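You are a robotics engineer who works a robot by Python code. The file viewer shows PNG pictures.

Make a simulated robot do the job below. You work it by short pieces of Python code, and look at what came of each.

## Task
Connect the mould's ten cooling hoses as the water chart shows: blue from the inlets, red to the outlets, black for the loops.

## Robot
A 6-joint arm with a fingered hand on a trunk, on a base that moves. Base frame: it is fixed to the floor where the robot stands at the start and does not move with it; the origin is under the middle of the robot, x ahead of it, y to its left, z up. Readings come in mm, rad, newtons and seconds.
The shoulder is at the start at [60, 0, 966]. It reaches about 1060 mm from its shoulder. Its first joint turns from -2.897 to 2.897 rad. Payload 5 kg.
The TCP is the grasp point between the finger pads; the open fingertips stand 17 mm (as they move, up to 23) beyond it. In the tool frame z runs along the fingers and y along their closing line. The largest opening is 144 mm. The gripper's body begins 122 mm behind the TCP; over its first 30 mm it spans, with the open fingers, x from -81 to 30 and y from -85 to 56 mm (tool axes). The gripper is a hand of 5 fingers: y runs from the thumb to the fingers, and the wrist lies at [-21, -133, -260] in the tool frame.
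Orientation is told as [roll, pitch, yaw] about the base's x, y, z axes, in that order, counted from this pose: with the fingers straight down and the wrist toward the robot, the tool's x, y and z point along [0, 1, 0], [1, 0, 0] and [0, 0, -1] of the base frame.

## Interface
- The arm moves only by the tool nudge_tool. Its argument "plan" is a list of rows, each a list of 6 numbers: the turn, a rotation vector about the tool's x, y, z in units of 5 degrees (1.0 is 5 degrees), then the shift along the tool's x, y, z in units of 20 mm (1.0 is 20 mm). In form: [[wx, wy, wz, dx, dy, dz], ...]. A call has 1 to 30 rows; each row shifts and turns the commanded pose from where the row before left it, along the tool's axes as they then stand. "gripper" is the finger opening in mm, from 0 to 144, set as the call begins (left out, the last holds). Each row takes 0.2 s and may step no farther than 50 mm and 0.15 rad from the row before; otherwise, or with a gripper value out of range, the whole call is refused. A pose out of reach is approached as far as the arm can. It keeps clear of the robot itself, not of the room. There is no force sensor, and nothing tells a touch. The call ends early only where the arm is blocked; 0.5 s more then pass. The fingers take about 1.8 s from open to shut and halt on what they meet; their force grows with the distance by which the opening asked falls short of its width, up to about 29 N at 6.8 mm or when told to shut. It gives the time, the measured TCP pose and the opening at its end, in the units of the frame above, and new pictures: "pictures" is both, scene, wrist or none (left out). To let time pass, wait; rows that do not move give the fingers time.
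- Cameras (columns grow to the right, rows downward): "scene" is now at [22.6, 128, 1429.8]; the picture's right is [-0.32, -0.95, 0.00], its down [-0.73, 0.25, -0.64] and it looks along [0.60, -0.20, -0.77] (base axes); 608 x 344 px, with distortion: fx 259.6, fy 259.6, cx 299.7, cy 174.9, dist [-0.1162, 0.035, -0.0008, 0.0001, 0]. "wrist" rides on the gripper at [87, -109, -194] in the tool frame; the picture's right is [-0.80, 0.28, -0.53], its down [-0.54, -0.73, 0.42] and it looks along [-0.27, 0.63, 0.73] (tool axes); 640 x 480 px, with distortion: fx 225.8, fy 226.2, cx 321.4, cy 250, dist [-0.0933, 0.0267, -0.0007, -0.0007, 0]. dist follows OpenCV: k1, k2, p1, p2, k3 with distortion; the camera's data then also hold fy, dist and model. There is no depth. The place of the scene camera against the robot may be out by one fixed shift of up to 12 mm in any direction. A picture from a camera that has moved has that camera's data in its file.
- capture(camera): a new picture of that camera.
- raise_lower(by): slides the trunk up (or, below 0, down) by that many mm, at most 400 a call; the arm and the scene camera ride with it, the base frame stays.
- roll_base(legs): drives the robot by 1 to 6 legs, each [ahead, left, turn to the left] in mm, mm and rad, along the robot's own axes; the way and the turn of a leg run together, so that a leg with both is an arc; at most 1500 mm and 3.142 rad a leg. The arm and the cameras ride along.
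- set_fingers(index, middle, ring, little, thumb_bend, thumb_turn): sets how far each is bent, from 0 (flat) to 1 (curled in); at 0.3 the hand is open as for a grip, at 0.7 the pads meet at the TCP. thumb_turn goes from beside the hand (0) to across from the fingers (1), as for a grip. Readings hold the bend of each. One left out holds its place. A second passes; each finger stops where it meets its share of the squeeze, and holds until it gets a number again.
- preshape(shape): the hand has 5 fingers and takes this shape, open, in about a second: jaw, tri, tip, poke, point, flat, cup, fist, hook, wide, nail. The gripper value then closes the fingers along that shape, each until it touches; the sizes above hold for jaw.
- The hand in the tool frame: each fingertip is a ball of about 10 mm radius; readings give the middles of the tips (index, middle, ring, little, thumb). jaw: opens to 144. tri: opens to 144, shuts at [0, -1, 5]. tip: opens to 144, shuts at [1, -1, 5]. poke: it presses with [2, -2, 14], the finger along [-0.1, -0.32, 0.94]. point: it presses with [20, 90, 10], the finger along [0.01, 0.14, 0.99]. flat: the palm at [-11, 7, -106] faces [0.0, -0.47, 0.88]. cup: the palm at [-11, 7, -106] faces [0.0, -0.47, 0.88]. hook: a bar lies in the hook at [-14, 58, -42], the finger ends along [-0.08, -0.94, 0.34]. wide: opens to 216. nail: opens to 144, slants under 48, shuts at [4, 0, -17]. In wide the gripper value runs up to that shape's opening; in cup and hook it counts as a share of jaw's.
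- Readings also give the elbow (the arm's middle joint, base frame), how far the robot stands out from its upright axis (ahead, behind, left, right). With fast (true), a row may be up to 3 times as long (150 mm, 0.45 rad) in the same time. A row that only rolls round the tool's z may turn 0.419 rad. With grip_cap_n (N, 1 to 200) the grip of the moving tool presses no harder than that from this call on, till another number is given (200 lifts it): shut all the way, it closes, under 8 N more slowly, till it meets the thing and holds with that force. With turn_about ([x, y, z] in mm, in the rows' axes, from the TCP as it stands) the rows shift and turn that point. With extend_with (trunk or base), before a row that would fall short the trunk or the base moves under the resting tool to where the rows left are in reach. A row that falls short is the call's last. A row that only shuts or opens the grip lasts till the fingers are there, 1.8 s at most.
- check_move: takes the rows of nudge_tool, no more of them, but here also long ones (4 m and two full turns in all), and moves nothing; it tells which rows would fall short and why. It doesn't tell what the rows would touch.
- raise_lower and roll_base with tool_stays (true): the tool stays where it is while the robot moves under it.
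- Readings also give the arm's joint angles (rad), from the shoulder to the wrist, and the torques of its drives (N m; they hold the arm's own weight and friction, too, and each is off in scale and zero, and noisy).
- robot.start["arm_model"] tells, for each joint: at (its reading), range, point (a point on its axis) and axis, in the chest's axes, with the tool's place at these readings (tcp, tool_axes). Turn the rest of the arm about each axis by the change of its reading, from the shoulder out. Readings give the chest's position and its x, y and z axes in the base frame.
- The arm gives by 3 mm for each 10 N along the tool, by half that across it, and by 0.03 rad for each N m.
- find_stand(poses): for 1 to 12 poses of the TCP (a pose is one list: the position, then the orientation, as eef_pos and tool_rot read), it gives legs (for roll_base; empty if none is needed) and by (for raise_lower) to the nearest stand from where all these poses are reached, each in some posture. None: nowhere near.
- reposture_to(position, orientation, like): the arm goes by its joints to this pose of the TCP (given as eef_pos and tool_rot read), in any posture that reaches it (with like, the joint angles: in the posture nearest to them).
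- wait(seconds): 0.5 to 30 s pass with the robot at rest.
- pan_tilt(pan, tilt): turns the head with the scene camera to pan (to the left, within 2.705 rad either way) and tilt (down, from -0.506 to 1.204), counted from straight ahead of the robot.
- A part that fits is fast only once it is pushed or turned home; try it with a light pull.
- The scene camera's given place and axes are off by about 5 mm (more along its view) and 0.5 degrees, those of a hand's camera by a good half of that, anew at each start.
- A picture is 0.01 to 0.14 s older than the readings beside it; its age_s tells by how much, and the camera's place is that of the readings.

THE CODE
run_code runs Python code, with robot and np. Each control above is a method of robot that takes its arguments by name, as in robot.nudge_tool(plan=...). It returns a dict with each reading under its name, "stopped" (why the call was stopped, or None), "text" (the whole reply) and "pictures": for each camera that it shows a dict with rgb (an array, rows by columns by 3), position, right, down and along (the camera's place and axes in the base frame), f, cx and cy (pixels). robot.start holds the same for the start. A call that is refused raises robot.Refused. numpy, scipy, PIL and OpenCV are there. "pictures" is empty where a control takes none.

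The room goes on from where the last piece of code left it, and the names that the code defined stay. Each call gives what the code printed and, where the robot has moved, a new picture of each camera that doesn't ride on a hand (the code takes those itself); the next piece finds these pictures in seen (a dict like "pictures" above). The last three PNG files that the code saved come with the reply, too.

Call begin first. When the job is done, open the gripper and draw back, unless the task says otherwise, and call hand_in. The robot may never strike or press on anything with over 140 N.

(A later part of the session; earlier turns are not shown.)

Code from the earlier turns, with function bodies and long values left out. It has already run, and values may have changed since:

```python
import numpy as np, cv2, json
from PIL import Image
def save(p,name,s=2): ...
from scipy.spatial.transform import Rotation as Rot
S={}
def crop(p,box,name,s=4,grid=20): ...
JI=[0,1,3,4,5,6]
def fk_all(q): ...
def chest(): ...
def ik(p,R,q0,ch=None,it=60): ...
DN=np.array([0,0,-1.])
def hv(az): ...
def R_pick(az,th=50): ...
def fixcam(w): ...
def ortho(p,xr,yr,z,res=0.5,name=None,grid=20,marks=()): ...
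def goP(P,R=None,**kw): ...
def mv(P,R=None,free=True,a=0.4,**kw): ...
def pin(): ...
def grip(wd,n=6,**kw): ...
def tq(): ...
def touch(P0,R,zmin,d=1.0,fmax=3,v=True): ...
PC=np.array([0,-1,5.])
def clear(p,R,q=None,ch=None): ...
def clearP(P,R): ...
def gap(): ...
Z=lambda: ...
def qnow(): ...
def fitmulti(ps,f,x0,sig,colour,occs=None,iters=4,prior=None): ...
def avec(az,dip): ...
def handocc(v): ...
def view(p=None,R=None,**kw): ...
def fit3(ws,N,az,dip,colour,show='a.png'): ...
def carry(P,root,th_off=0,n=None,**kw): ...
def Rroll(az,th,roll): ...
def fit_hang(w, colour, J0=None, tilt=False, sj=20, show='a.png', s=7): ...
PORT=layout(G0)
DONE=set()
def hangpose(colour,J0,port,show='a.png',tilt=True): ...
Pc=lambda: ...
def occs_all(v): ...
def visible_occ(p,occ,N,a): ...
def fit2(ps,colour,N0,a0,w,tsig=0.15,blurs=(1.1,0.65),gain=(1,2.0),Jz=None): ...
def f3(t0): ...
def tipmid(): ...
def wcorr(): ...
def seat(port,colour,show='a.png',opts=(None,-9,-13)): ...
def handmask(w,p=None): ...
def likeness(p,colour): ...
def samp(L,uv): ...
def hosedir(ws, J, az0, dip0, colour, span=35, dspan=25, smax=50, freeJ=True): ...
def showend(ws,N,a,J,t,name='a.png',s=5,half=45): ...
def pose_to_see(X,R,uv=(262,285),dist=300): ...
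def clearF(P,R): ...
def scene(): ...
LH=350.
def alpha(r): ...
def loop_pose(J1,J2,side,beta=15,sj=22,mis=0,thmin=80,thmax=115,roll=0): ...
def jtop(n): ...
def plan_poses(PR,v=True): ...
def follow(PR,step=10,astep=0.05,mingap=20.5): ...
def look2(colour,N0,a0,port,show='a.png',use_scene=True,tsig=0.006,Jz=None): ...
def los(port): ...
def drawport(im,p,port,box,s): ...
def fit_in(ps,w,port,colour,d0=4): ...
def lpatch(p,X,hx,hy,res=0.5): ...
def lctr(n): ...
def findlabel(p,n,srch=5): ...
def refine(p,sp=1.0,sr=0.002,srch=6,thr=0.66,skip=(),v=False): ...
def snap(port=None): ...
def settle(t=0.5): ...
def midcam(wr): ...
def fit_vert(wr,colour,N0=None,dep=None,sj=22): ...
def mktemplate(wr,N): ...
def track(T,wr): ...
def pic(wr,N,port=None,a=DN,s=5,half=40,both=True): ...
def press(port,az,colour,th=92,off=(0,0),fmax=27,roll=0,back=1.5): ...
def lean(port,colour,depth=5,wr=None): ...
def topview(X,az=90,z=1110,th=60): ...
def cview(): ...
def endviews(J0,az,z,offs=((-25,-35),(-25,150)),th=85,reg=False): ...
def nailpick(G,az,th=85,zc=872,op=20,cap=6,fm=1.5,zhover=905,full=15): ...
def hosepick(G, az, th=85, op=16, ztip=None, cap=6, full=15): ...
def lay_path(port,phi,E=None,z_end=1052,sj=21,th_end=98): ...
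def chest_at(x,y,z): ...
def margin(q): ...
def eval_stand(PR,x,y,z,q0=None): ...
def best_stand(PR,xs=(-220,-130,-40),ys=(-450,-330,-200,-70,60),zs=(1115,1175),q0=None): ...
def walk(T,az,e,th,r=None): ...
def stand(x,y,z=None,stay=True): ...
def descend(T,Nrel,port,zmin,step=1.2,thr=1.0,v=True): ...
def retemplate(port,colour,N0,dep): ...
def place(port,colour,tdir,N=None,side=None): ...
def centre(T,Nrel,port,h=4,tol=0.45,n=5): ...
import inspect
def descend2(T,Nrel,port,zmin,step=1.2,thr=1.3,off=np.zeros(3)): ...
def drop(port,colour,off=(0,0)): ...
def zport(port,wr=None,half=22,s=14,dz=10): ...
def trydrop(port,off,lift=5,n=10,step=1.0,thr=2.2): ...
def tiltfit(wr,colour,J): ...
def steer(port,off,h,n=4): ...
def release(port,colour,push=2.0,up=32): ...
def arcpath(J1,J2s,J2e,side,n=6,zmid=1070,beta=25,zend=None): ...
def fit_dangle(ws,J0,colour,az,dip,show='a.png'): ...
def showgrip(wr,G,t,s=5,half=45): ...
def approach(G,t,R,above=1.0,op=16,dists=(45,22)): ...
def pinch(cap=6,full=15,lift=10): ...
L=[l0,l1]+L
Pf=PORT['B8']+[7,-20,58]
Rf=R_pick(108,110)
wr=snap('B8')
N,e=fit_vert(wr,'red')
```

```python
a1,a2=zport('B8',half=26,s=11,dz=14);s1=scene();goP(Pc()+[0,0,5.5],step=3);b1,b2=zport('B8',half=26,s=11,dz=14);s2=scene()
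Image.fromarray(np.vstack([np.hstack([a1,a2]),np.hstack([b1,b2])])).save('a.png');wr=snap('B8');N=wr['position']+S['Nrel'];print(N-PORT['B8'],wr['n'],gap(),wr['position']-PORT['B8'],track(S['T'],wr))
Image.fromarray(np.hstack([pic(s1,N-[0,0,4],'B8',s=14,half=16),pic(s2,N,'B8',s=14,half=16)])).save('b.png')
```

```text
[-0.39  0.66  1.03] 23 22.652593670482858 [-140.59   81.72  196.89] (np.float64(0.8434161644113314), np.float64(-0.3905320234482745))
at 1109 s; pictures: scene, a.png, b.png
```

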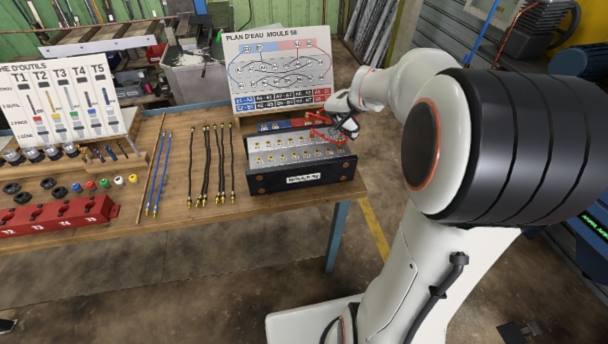

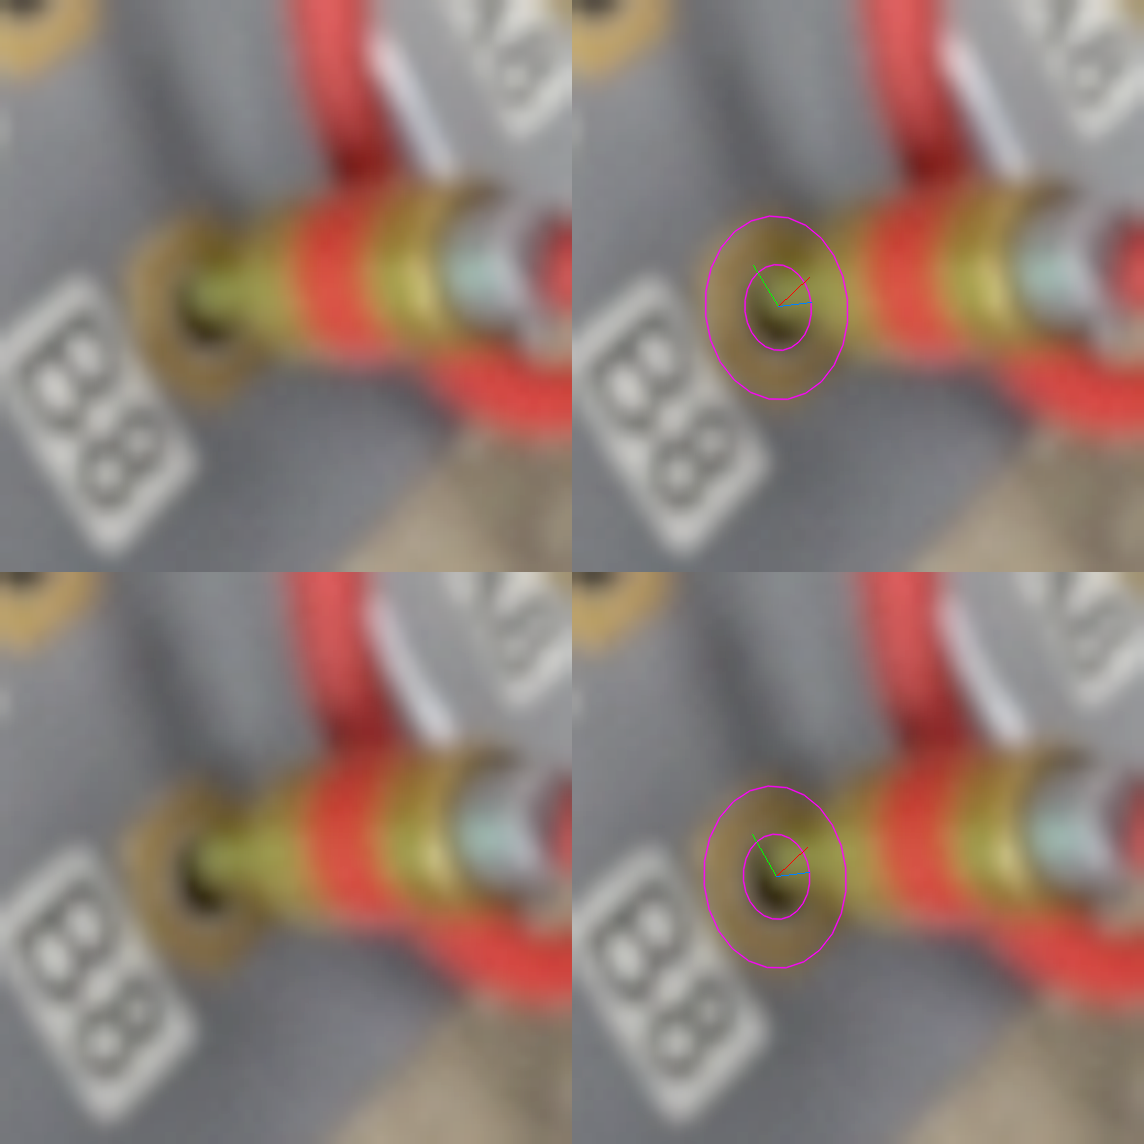

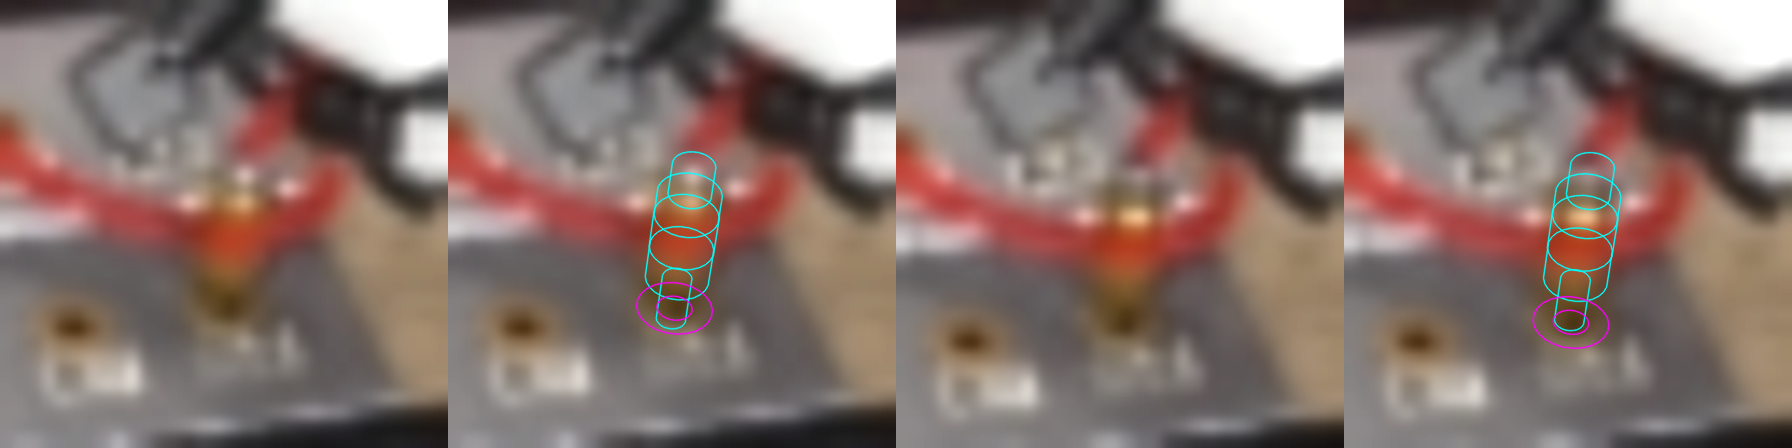

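```python
def trydrop(port,off,lift=3,n=9,step=1.1,thr=2.2,h=3.0):
    T=S['T'];Nrel=S['Nrel']
    if lift:goP(Pc()+[0,0,lift],step=3,quiet=True)
    steer(port,off,h);ims=[];u0=None;out=[]
    for k in range(n):
        goP(Pc()+[0,0,-step],quiet=True);wr=snap(port);up,ac=track(T,wr);Nf=wr['position']+Nrel-PORT[port]
        u0=up if u0 is None else (min(u0,up) if k<3 else u0);out.append('(%.1f,%.1f,%.1f) %.1f/%.1f'%(*Nf,up,ac))
        ims.append(zport(port,wr,half=24,s=8,dz=16)[0])
        if up-u0>thr:break
    print(' '.join(out));print('depth %.1f gap %.1f'%(-Nf[2]-up,gap()));ims=ims[-8:]
    while len(ims)<8:ims.append(ims[0]*0)
    Image.fromarray(np.vstack([np.hstack(ims[:4]),np.hstack(ims[4:])])).save('a.png');return -Nf[2]-up
trydrop('B8',(-1.5,-1.2))
```

```text
steer [-1.59 -1.46  2.98] 3
(-1.6,-1.4,3.0) 0.2/-0.2 (-1.5,-1.4,1.0) 0.3/-0.2 (-1.8,-1.0,0.3) 0.3/-0.2 (-2.0,-0.7,-0.7) 0.4/-0.2 (-1.3,-1.6,-1.4) 1.0/-0.4 (-1.7,-2.0,-2.6) 1.8/-0.9 (-1.1,-1.7,-3.7) 2.7/-0.8
depth 0.9 gap 22.7
at 1120 s; pictures: scene, a.png
```

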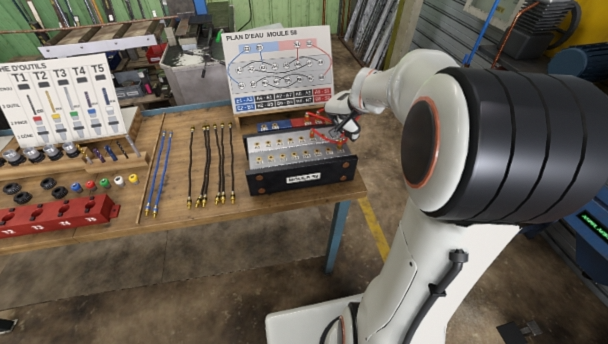

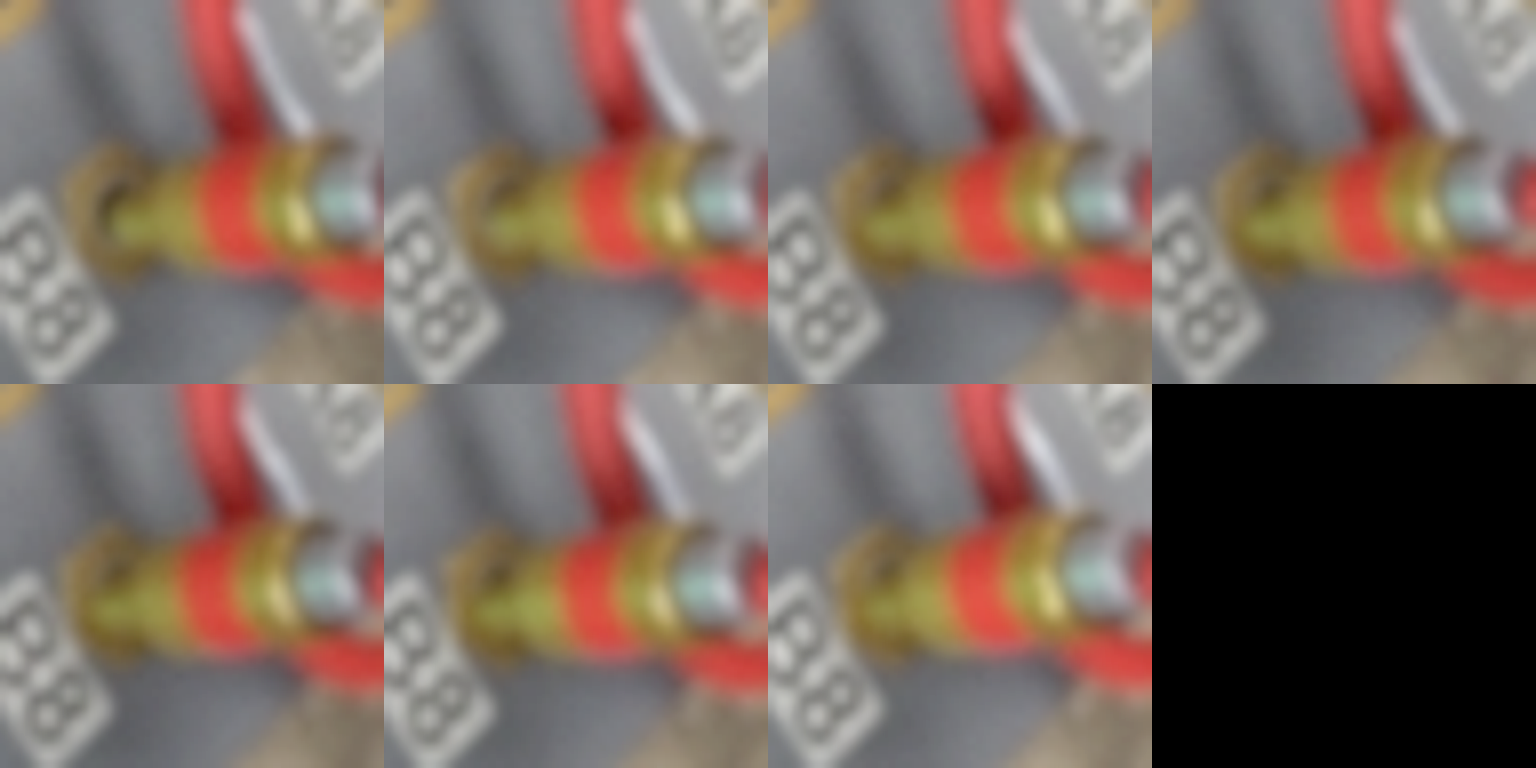

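```python
def Nnow(port):
    wr=snap(port);return wr['position']+S['Nrel']-PORT[port],wr
def tiltslide(port,d,n0=(0,0),ov=2.5,tmax=19,back=4.8):
    d=np.r_[d,0]/np.linalg.norm(d);settle();N1,wr=Nnow(port);P1=Pc().copy();n0=np.r_[n0,0];ims=[zport(port,wr,half=24,s=8,dz=16)[0]]
    geo=lambda t:48-np.sqrt(48**2-t**2)
    for t in np.linspace(0,tmax,7)[1:]:
        goP(P1-N1+n0+t*d+[0,0,-geo(t)-ov-1.5*(t/tmax)**3],quiet=True,step=2)
        if t>tmax*0.6:settle();N,wr=Nnow(port);ims.append(zport(port,wr,half=24,s=8,dz=16)[0])
    print('tilted',N,'gap %.1f'%gap());P1=Pc().copy();N1=N
    for fr in (0.75,0.5,0.25,0.0):
        t=fr*(tmax+2);goP(P1-N1+t*d+[0,0,-geo(t)-back],quiet=True,step=2);settle();N,wr=Nnow(port);ims.append(zport(port,wr,half=24,s=8,dz=16)[0])
    up,ac=track(S['T'],wr);print('back',N,'%.1f/%.1f'%(up,ac),'depth %.1f gap %.1f'%(-N[2]-up,gap()))
    Image.fromarray(np.vstack([np.hstack(ims[:4]),np.hstack(ims[4:8])])).save('a.png');return -N[2]-up
tiltslide('B8',(-0.84,-0.54),n0=(-1.8,-1.2))
```

```text
tilted [-17.35 -11.24  -8.66] gap 22.7
back [ 0.36  0.64 -4.79] 1.4/0.1 depth 3.4 gap 22.7
at 1135 s; pictures: scene, a.png
```

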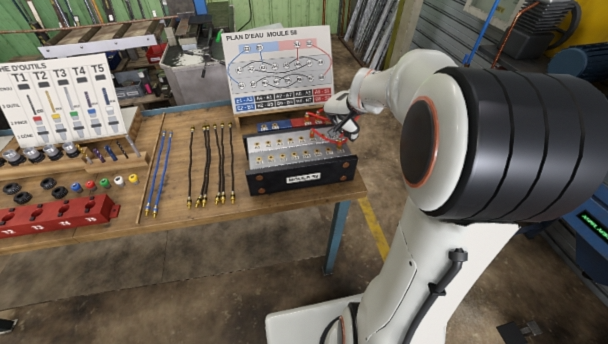

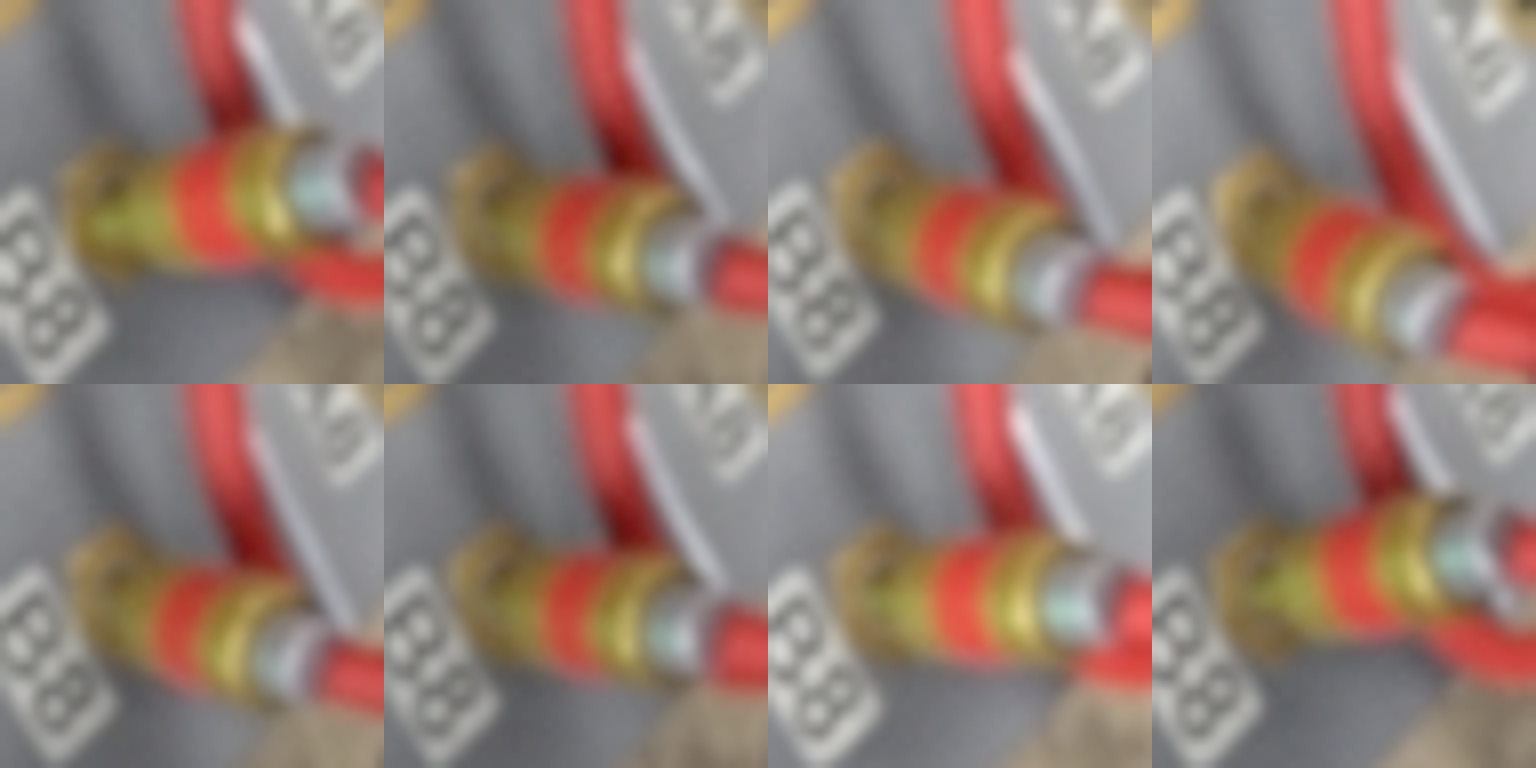

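```python
def pushin(port,off=(0,0),upmax=4.5,n=7,step=1.3):
    out=[];g0=gap();settle();N,wr=Nnow(port)
    for k in range(n):
        e=np.clip(N[:2]-off,-1.5,1.5)*0.5;goP(Pc()+[-e[0],-e[1],-step],quiet=True);N,wr=Nnow(port);up,ac=track(S['T'],wr);out.append('(%.1f,%.1f) d%.1f u%.1f/%.1f g%.1f'%(N[0],N[1],-N[2]-up,up,ac,gap()))
        if up>upmax or gap()<g0-1.5:break
    print(' '.join(out));Image.fromarray(np.hstack(zport(port,wr,half=32,s=7,dz=24))).save('a.png');return -N[2]-up
pushin('B8',(-0.7,-0.4))
```

```text
(-0.1,-0.2) d3.7 u1.6/-0.4 g22.7 (-0.4,-0.2) d4.0 u2.4/-0.5 g22.7 (-0.8,-0.7) d4.1 u3.0/-0.7 g22.7 (-0.2,-0.4) d4.5 u3.7/-0.7 g22.7 (-0.8,-0.8) d4.8 u5.2/-1.4 g22.7
at 1138 s; pictures: scene, a.png
```

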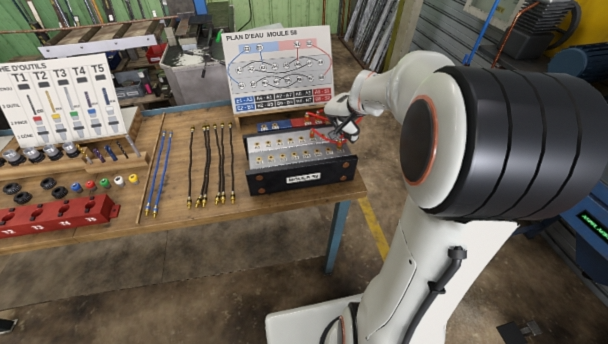

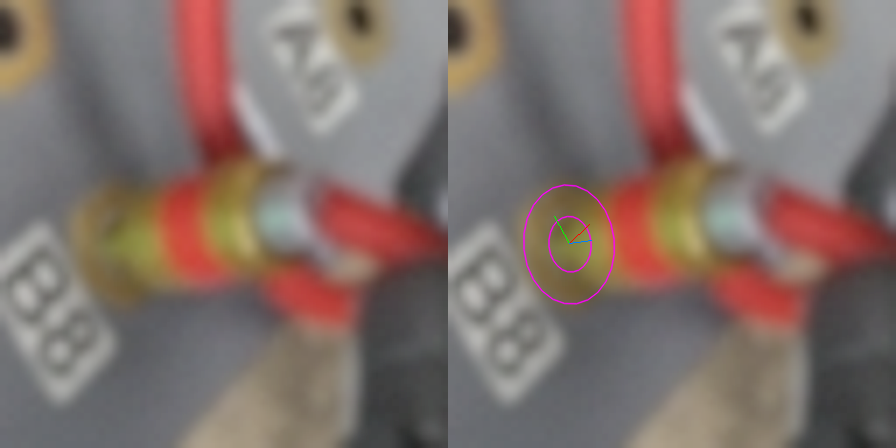

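```python
top=release('B8','red');s=scene();crop(s,(290,95,390,170),'b.png',8,0)
```

```text
gap 22.7
lean: top at [-8.64 -3.9  41.94] e 0.20
at 1146 s; pictures: scene, a.png, b.png
```

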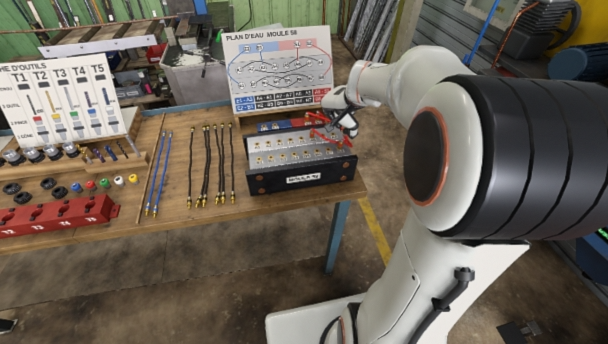

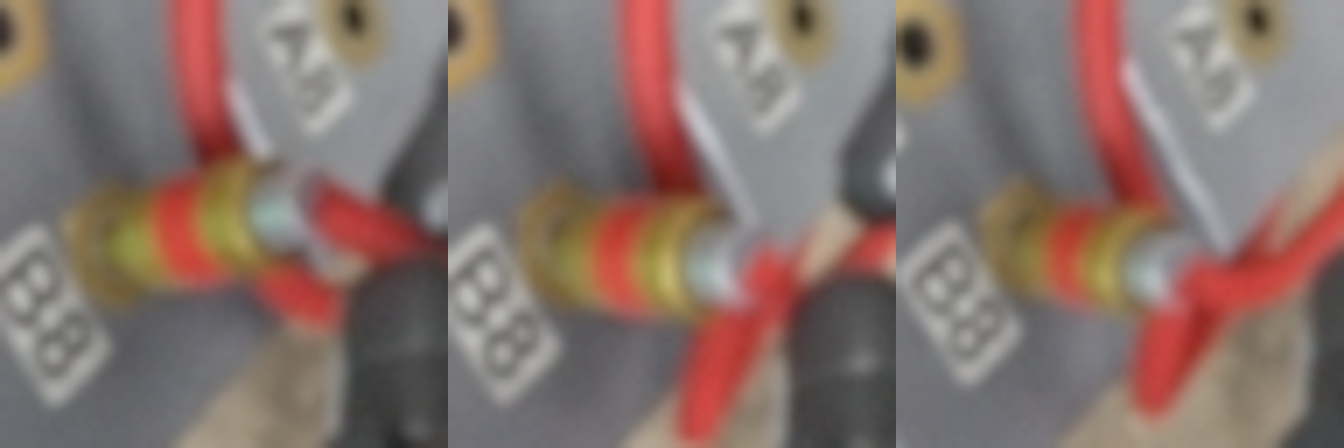

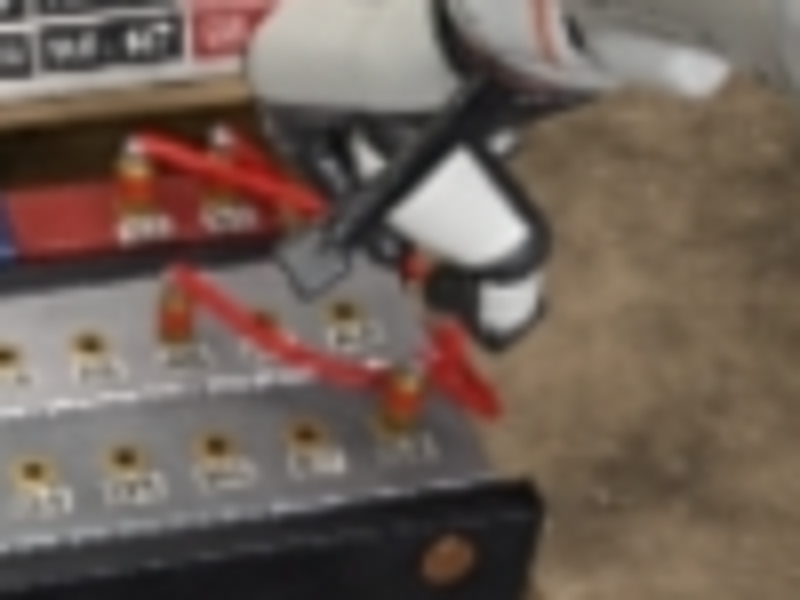

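```python
def press(port,az,colour,th=92,off=(0,0),fmax=27,roll=0,back=1.5,after=22):
    R=Rroll(az,th,roll);off=np.r_[off,0.];T=PORT[port]-back*hv(az)+off
    grip(0,n=6,grip_cap_n=200)
    mv(T+[0,0,82],R,astep=0.08);mv(T+[0,0,68],R);settle()
    for k in range(2):
        wr=snap(port);m=midcam(wr)[0];d=T+[0,0,63]-m;goP(Pc()+d,quiet=True);settle()
    wr=snap(port);m=midcam(wr)[0];bias=m-tipmid();i0=pic(wr,PORT[port]+[0,0,-4],port)
    goP(Pc()+[0,0,-1.5]);t0=tq();goP(Pc()+[0,0,-1]);t0=(t0+tq())/2;log=[];rem=off.copy();on=False;F=np.zeros(3)
    for k in range(26):
        d=np.zeros(3)
        if on and np.linalg.norm(rem)>0.05:
            d=-rem*min(1,max(1.0,np.linalg.norm(off)/4)/np.linalg.norm(rem));rem=rem+d
        goP(Pc()+d+[0,0,-2 if np.linalg.norm(d)<0.9 else -1.3],quiet=True);F=f3(t0);e=tipmid()+bias-PORT[port];log.append((e[2],F[2]))
        on=on or F[2]>2.5 or e[2]<52
        if F[2]>fmax or e[2]<39 or np.hypot(F[0],F[1])>9 or gap()>24:break
    print(port,'press',' '.join('%.1f/%.0f'%l for l in log),'F',F,'xy',e[:2],'gap %.1f'%gap())
    goP([Pc()[0],Pc()[1],PORT[port][2]+62],step=5,quiet=True);mv(PORT[port]+[0,0,78]-after*hv(az),Rroll(az,max(th,100),roll),astep=0.08);settle()
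    wr=snap(port);f=lambda x:(PORT[port]+[0,0,x[0]],DN);x,e=fitmulti([wr],f,[-10],[.6],colour,[handocc(wr)]);print(port,'depth %.1f'%-x[0],'e %.2f'%e)
    Image.fromarray(np.hstack([i0,pic(wr,PORT[port]+[0,0,-13],port)])).save('a.png');return -x[0]
print(clearP(PORT['B8']+[-6,-3,42],R_pick(108,92)),clearP(PORT['B8']+[-6,-3,82],R_pick(108,92)))
dep=press('B8',108,'red',off=top*0.9)
```

```text
((59.4, 'plateF', 'thumb'), array([ 0.39,  0.18,  1.93,  0.51,  0.71, -1.39]), np.float64(0.0)) ((99.3, 'plateF', 'thumb'), array([ 0.39,  0.13,  1.88,  0.41,  0.8 , -1.32]), np.float64(0.0))
B8 press 57.9/1 57.5/-0 55.1/2 54.7/6 54.0/6 54.1/6 52.2/5 51.4/7 49.4/9 49.4/11 49.1/14 48.1/16 45.0/13 45.0/15 44.8/19 44.5/19 44.2/23 43.1/28 F [ 3.48  0.22 27.64] xy [ 3.44 -2.39] gap 14.5
B8 depth 15.4 e 0.19
at 1166 s; pictures: scene, a.png
```

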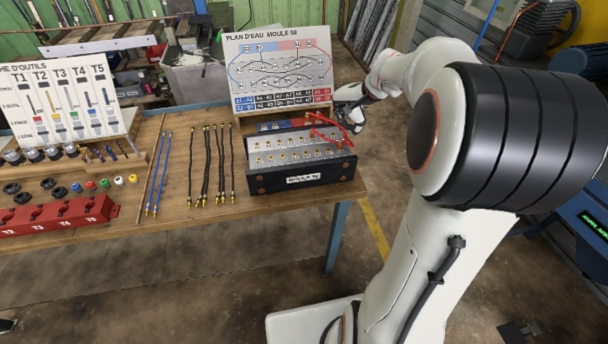

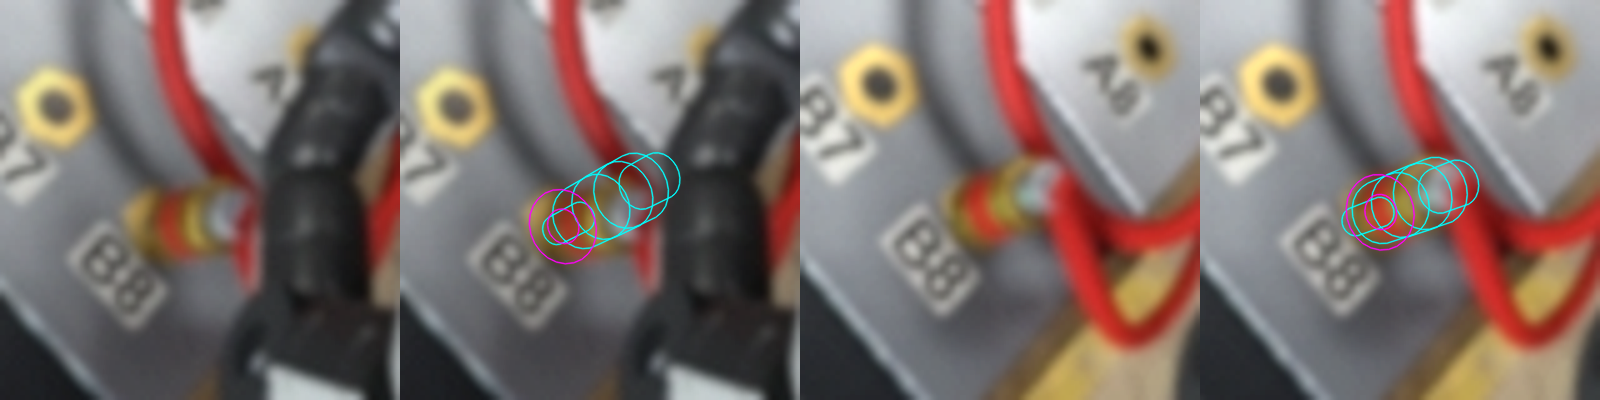

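```python
DONE.add('B8');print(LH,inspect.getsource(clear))
mv(Pc()+[20,20,70]);w=refine(cview());save(w,'a.png',1.5)
PRv=[(np.array([480,-250,1130.]),R_pick(100,80)),(np.array([480,-60,1100.]),R_pick(90,65))];plan_poses(PRv)
```

```text
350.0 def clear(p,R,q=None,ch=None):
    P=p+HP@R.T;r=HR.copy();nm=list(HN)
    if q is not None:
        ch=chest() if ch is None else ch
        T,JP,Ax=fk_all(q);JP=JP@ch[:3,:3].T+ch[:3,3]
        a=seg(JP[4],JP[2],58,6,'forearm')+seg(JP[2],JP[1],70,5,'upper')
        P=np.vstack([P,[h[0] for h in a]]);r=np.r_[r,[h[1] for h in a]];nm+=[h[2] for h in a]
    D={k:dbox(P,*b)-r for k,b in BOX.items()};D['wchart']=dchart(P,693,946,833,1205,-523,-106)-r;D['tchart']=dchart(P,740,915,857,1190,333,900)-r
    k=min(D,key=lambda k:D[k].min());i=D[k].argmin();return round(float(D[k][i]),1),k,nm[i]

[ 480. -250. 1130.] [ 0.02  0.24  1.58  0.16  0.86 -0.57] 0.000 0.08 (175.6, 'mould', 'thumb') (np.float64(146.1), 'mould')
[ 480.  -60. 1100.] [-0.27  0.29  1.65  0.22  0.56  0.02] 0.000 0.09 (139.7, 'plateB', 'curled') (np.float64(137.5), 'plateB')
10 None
at 1167 s; pictures: scene, a.png
```

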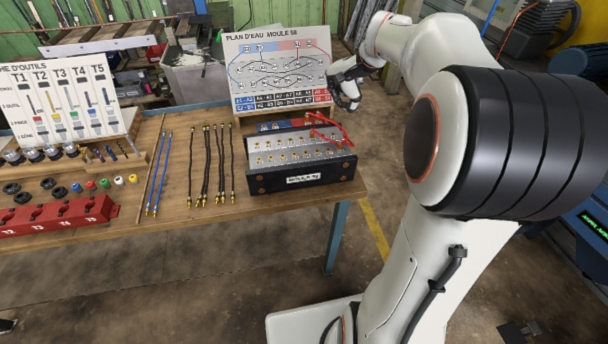

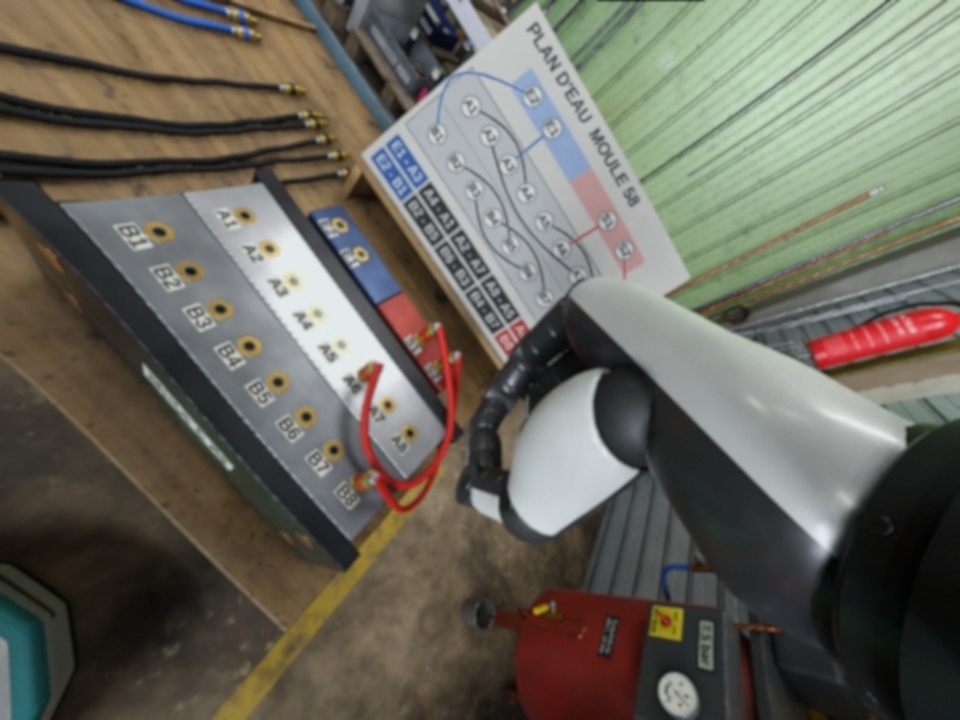

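```python
for P,R in PRv: mv(P,R,astep=0.08)
P,R=topview((420,10),90,1060,60);print(P,clearP(P,R),clearF(P,R));mv(P,R);wa=cview()
stand(-100,-100,1115)
P,R=topview((640,20),60,1040,60);print(P,clearP(P,R),clearF(P,R))
ortho(wa,(280,800),(-150,240),866,0.5,'a.png')
```

```text
[ 529.53   28.01 1060.  ] ((122.9, 'plateB', 'curled'), array([-0.36,  0.51,  1.46,  0.3 ,  0.48,  0.1 ]), np.float64(0.0)) (np.float64(172.9), 'plateB')
stand [-103.8, -99.8, 0.002] [-98.9, -97.4, 1111.2] [ 0.04  0.1   2.07  0.92  0.59 -0.85]
[ 743.86  -19.16 1040.  ] ((7.4, 'wchart', 'curled'), array([-0.04,  0.54,  1.51, -0.01,  0.32,  0.59]), np.float64(0.0)) (np.float64(109.1), 'wstand')
at 1180 s; pictures: scene, a.png
```

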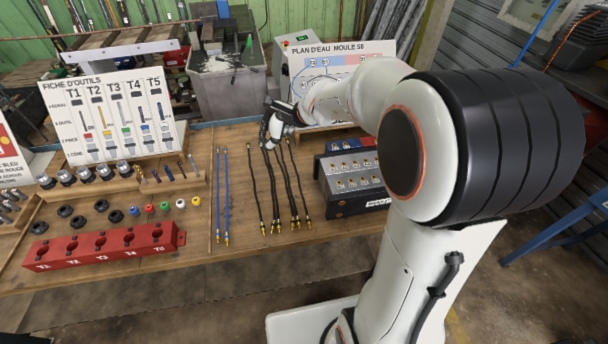

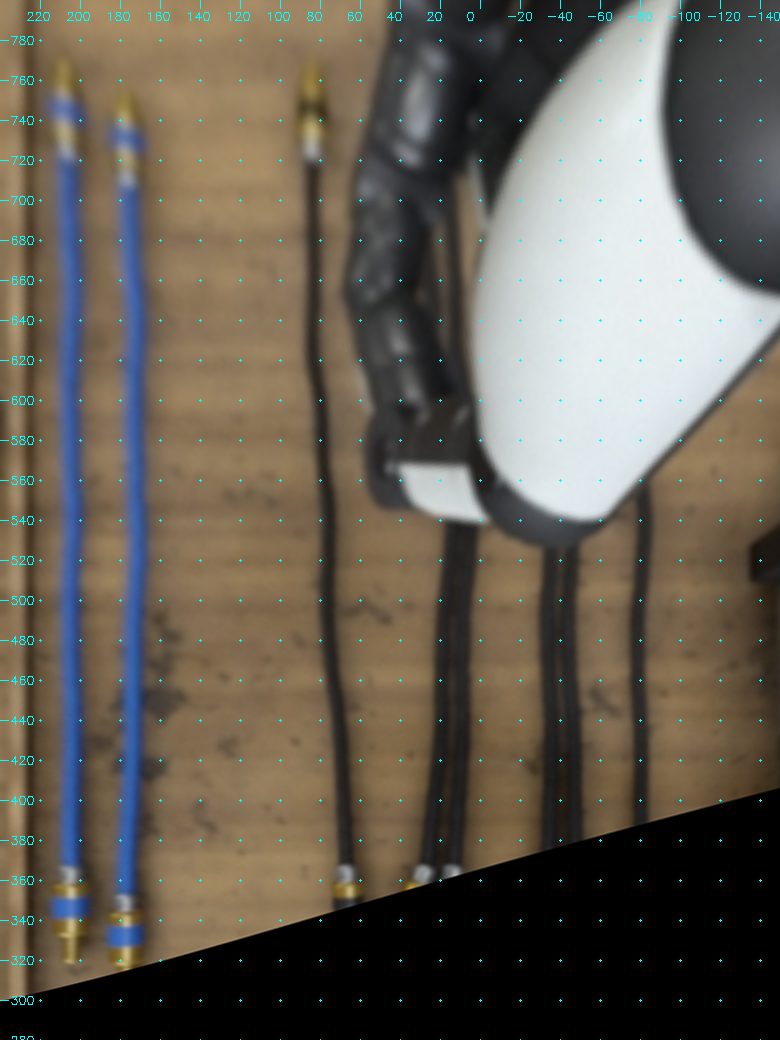

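```python
stand(-40,-30,1115)
PRv=[(np.array([580,40,1040.]),R_pick(45,75)),(np.array([640,40,990.]),R_pick(0,85))];plan_poses(PRv)
for P,R in PRv: mv(P,R,astep=0.08)
grip(16,n=4,grip_cap_n=15);w1=cview()
P=np.array([650,-10,1000.]);R=R_pick(15,80);print(clearP(P,R));mv(P,R);w2=cview()
Image.fromarray(np.hstack([ortho(w,(620,800),(-110,130),868,0.35) for w in (w1,w2)])).save('a.png')
```

```text
stand [-38.4, -28.2, -0.005] [-38.1, -30.9, 1112.1] [ 0.23 -0.04  2.23  0.91  0.74 -1.06]
[ 580.   40. 1040.] [-0.26  0.04  2.12 -1.01  0.68  1.57] 0.000 0.52 (133.2, 'plateB', 'curled') (np.float64(166.1), 'wstand')
[640.  40. 990.] [-0.35  0.58  1.48 -1.12  1.57  1.72] 0.000 0.10 (116.6, 'wchart', 'idx') (np.float64(117.0), 'bench')
12 None
((74.2, 'wchart', 'idx'), array([-0.25,  0.4 ,  1.73, -1.11,  1.16,  1.74]), np.float64(0.0))
at 1192 s; pictures: scene, a.png
```

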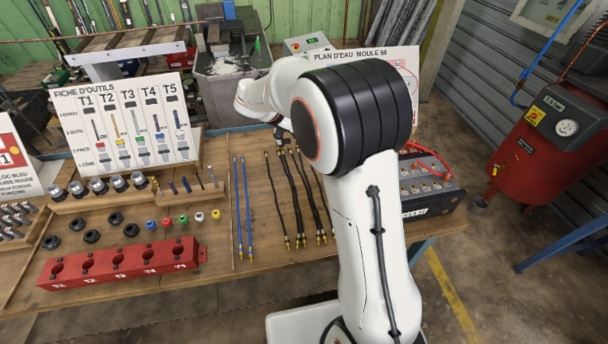

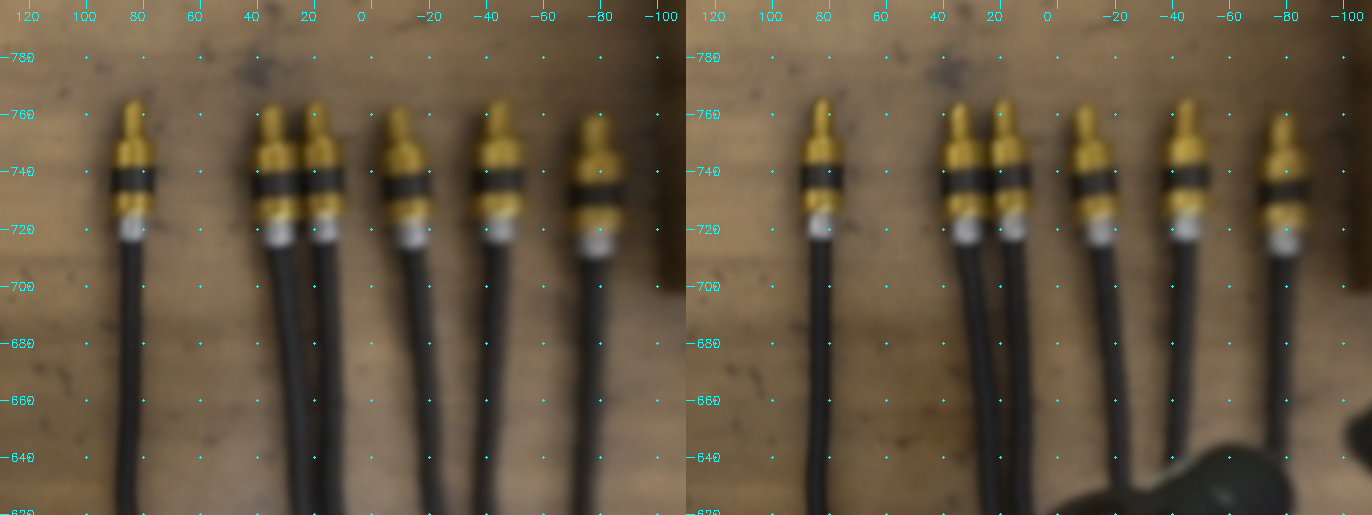

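```python
def benchend(ws,N0,az,colour,show='a.png'):
    x=fit3(ws,np.r_[N0,869.5],az,0,colour,show=None);f=lambda x:(np.array([x[0],x[1],869.5]),hv(x[2]))
    x,e=fitmulti(ws,f,[x[0],x[1],x[3]],[.5,.5,1],colour,[handocc(w) for w in ws]);N,a=f(x);J=N-48*a
    az2,dip,J2,sc=hosedir(ws,J,x[2],-3,colour,dspan=3);t=avec(az2,dip);print('N',N,'az %.1f e %.2f'%(x[2],e),'J',J,'hose az %.1f dip %.1f'%(az2,dip),J2-J,'sc %.2f'%sc)
    showend(ws,N,a,J2,t,show);return J2,t,az2
J,t,az=benchend([w1,w2],(764,83),0,'black')
T0=np.array([366,67,870.])
def firstpath(T0,port,azf,thf=100,zc=1055):
    Pe=PORT[port]-22*hv(azf);Pe[2]=zc
    PR=[walk(T0,2,8,85,r=322),walk(T0,-10,20,80,r=318),walk(T0,-25,30,78,r=315),walk(T0,-42,33,78,r=315),walk(T0,-56,33,80,r=320)]
    P0=PR[-1][0];PR+=[(P0+(Pe-P0)*u,R_pick(-56+(azf+56)*u,80+(thf-80)*u)) for u in (0.33,0.66,1)];return PR
PR=firstpath(T0,'A8',-62);plan_poses(PR)
```

```text
fit N [764.1   82.58 865.28] az -0.5 dip 1.4 e 0.10
N [763.68  83.18 869.5 ] az -0.3 e 0.11 J [715.68  83.42 869.5 ] hose az 1.6 dip -15.7 [-0.14  0.23 -0.22] sc 0.39
Traceback (most recent call last):
  File "code80", line 16, in plan_poses
    p=P-R@PC;Q,E=path_q(p,R,p0,Ra,q);q=Q[-1];p0,Ra=p,R;cl=clear(p,R,q)
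                 ~~~~~~^^^^^^^^^^^^^
  File "code9", line 7, in path_q
    q,e=ik(p0+(p1-p0)*i/n,Ra@Rot.from_rotvec(rv*i/n).as_matrix(),q,ch);Q.append(q);E.append(e)
        ~~^^^^^^^^^^^^^^^^^^^^^^^^^^^^^^^^^^^^^^^^^^^^^^^^^^^^^^^^^^^^
  File "code4", line 20, in ik
    T,P,Ax=fk_all(q)
           ~~~~~~^^^
  File "code4", line 12, in fk_all
    return T@T0,np.array(P),np.array(Ax)
           ~^~~
ValueError: matmul: Input operand 1 has a mismatch in its core dimension 0, with gufunc signature (n?,k),(k,m?)->(n?,m?) (size 3 is different from 4)
at 1192 s; pictures: a.png
```

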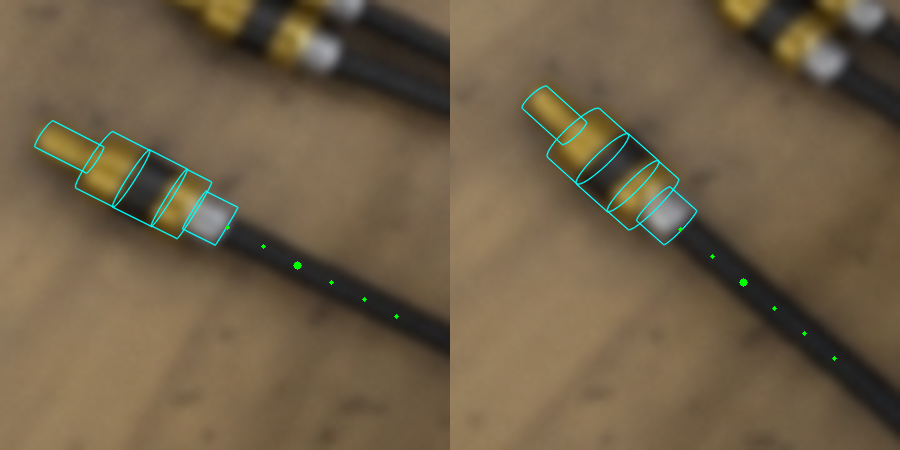

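```python
print(robot.start['arm_model'])
import dis,types
def gl(code):
    s_={i.argval for i in dis.get_instructions(code) if i.opname=='LOAD_GLOBAL'}
    for c_ in code.co_consts:
        if isinstance(c_,types.CodeType): s_|=gl(c_)
    return s_
use={}
for k_,v_ in list(globals().items()):
    if inspect.isfunction(v_) and v_.__globals__ is globals():
        for g_ in gl(v_.__code__):
            if g_ in globals() and not callable(globals()[g_]) and not inspect.ismodule(globals()[g_]): use.setdefault(g_,[]).append(k_)
print({k:v[:3] for k,v in use.items()})
```

```text
{'at': [0.64333, -0.14521, 0.0, 1.49749, -0.05166, 1.50831, -1.09938], 'range': [[-2.86234, 2.86234], [-1.46608, 2.05949], [0.0, 0.0], [0.03491, 2.56563], [-2.86234, 2.86234], [-2.86234, 2.86234], [-3.00197, 3.00197]], 'point': [[59.7, 0.1, -171.4], [59.6, 0.1, 0.3], [47.3, 9.3, 105.3], [49.5, 7.6, 355.9], [145.2, -64.2, 422.7], [363.1, -227.6, 483.3], [405.3, -227.6, 427.4]], 'axis': [[0.0004, -0.0001, -1.0], [0.5998, 0.8001, 0.0002], [0.0, 0.0, 0.0], [0.5998, 0.8001, 0.0002], [0.781, -0.5855, 0.2172], [0.9171, 0.3933, 0.0652], [0.6022, -0.0001, -0.7984]], 'slides': [False, False, False, False, False, False, False], 'tcp': [496.6, -206.3, 223.1], 'tool_axes': [[0.0, 1.0, -0.0001], [1.0, 0.0, 0.0005], [0.0005, -0.0001, -1.0]]}
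{'R0': ['rpy2R', 'R2rpy'], 'S': ['upd', 'go', 'st'], 'robot': ['cap', 'go', 'view'], 'C': ['go', 'st', 'sync'], 'KEYS': ['go', 'run_rows'], 'pts': ['fk_all'], 'JI': ['fk_all', 'ik', 'chk'], 'T0': ['fk_all'], 'axs': ['fk_all'], 'at': ['fk_all'], 'rng': ['ik'], 'V': ['view', 'res', 'hz'], 'OBS': ['res'], 'CM_R': ['res'], 'CM_t': ['res', 'fixcam'], 'DN': ['R_ins', 'R_pick', 'avec'], 'CT': ['fixcam', 'toolcam', 'wcorr'], 'CR': ['fixcam', 'toolcam', 'wcorr'], 'PC': ['goP', 'pin', 'probe'], 'TW': ['fup', 'f3'], 'SEG': ['hulls'], 'TT': ['hulls', 'capsule_mask', 'handmask'], 'SS': ['rendmask', 'capsule_mask'], 'BAND': ['fitplug', 'prep'], 'PCS': ['shape'], 'HN': ['clear'], 'HR': ['clear'], 'HP': ['clear'], 'BOX': ['clear', 'clearF'], 'PL': ['locate'], 'PORT': ['refine', 'hangpose', 'look2'], 'DONE': ['refine'], 'names': ['refine'], 'PALM': ['handmask'], 'FS': ['clearF'], 'LH': ['alpha', 'lay_path', 'walk'], 'LAB': ['findlabel']}
at 1192 s; pictures: none, as the robot has not moved
```

```python
am=robot.start['arm_model'];T0=np.eye(4);T0[:3,:3]=Rot.from_matrix(np.array(am['tool_axes']).T).as_matrix();T0[:3,3]=am['tcp']
Tq=chest()@fk_all(qnow())[0];print(Tq[:3,3]-S['p'],Rot.from_matrix(Tq[:3,:3].T@S['R']).as_rotvec())
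GUARD={k:globals()[k] for k in use if k not in('PC',)}
GUARD.update({k:v for k,v in globals().items() if inspect.isfunction(v) and k in('res','st','go','tri','ray','cap','crop','save','seg','gap','pin','grip','Z','mv','view','scene','snap','pic','track','clear','alpha','touch','seat','lean','drop','place','press','walk','stand','margin','follow','shape','tips','zoom','hv','feat','prep','samp','circ','patch','layout','basis','proj','onz','chest','ik','sync','blend','upd','tq','f3','fup')})
def guard():
    bad=[k for k,v in GUARD.items() if globals()[k] is not v and not(inspect.isfunction(v) and inspect.isfunction(globals()[k]))]
    for k in bad:globals()[k]=GUARD[k]
    if bad:print('restored',bad)
tail=np.array([366,67,870.]);PR=firstpath(tail,'A8',-62);plan_poses(PR)
```

```text
[0.4  0.68 1.16] [0. 0. 0.]
[685.  78. 915.] [-0.38  0.8   1.3  -1.11  1.52  1.77] 0.000 0.11 (71.8, 'bench', 'thumb') (np.float64(41.9), 'bench')
[660.  15. 979.] [-0.31  0.64  1.42 -1.13  1.59  1.88] 0.000 0.04 (89.3, 'wchart', 'idx') (np.float64(88.0), 'wstand')
[ 613.  -48. 1028.] [-0.23  0.51  1.51 -1.16  1.74  1.95] 0.000 0.04 (104.3, 'plateB', 'curled') (np.float64(95.5), 'plateB')
[ 562. -110. 1042.] [-0.12  0.45  1.57 -1.15  1.88  2.03] 0.000 0.05 (90.1, 'plateB', 'curled') (np.float64(60.7), 'plateB')
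[ 516. -155. 1044.] [-0.01  0.41  1.6  -1.11  1.98  2.06] 0.000 0.04 (92.8, 'mould', 'curled') (np.float64(60.4), 'mould')
[ 497. -246. 1048.] [ 0.19  0.43  1.55 -1.12  1.99  1.83] 0.000 0.06 (93.8, 'manifold', 'thumb') (np.float64(63.9), 'mould')
[ 479. -336. 1051.] [ 0.38  0.52  1.4  -1.17  2.07  1.57] 0.000 0.07 (97.2, 'plateB', 'thumb') (np.float64(67.3), 'mould')
[ 459. -429. 1055.] [ 0.56  0.69  1.13 -1.29  2.24  1.24] 0.000 0.09 (100.1, 'mould', 'thumb') (np.float64(70.9), 'mould')
23 None
at 1192 s; pictures: scene
```

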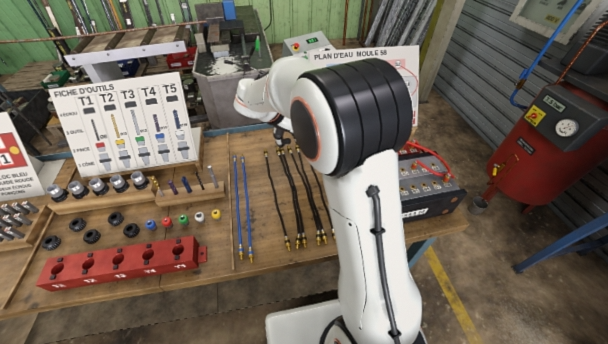

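```python
def benchpick(J,az,sj=21,th=85,op=16,cap=6,full=15,fm=2.0,roll=0):
    R=Rroll(az,th,roll);P=np.r_[(J-sj*hv(az))[:2],0.];zc=872
    if abs(S['r']['grip_width']-op)>2: grip(op,n=5,grip_cap_n=15)
    assert clearP(P+[0,0,zc],R)[0][0]>4,clearP(P+[0,0,zc],R)
    mv(P+[0,0,zc+55],R,astep=0.08);mv(P+[0,0,zc+25],R);mv(P+[0,0,zc+11],R);settle();wr=fixcam(dict(view()));i0=showgrip(wr,P+[0,0,868.5],hv(az))
    L=touch(P+[0,0,zc+5],R,zc-4,fmax=fm,v=True)
    grip(0,n=12,grip_cap_n=cap);g0=gap();z0=pin()[2];im=[Z()]
    goP(P+[0,0,z0+5],R,step=3,quiet=True);goP(P+[0,0,z0+11],R,step=4,quiet=True);g1=gap()
    if full:grip(0,n=4,grip_cap_n=full)
    im.append(Z());print('z %.1f gap %.1f %.1f -> %.1f'%(z0,g0,g1,gap()));Image.fromarray(np.hstack([cv2.resize(i0,(408,408))]+im)).save('a.png')
benchpick(J,0.5)
```

```text
876:871.9/0.5N 875:874.0/1.2N 874:873.0/0.4N 873:871.8/-0.0N 872:871.3/3.3N
z 871.4 gap 25.7 24.9 -> 24.0
at 1207 s; pictures: scene, a.png
```

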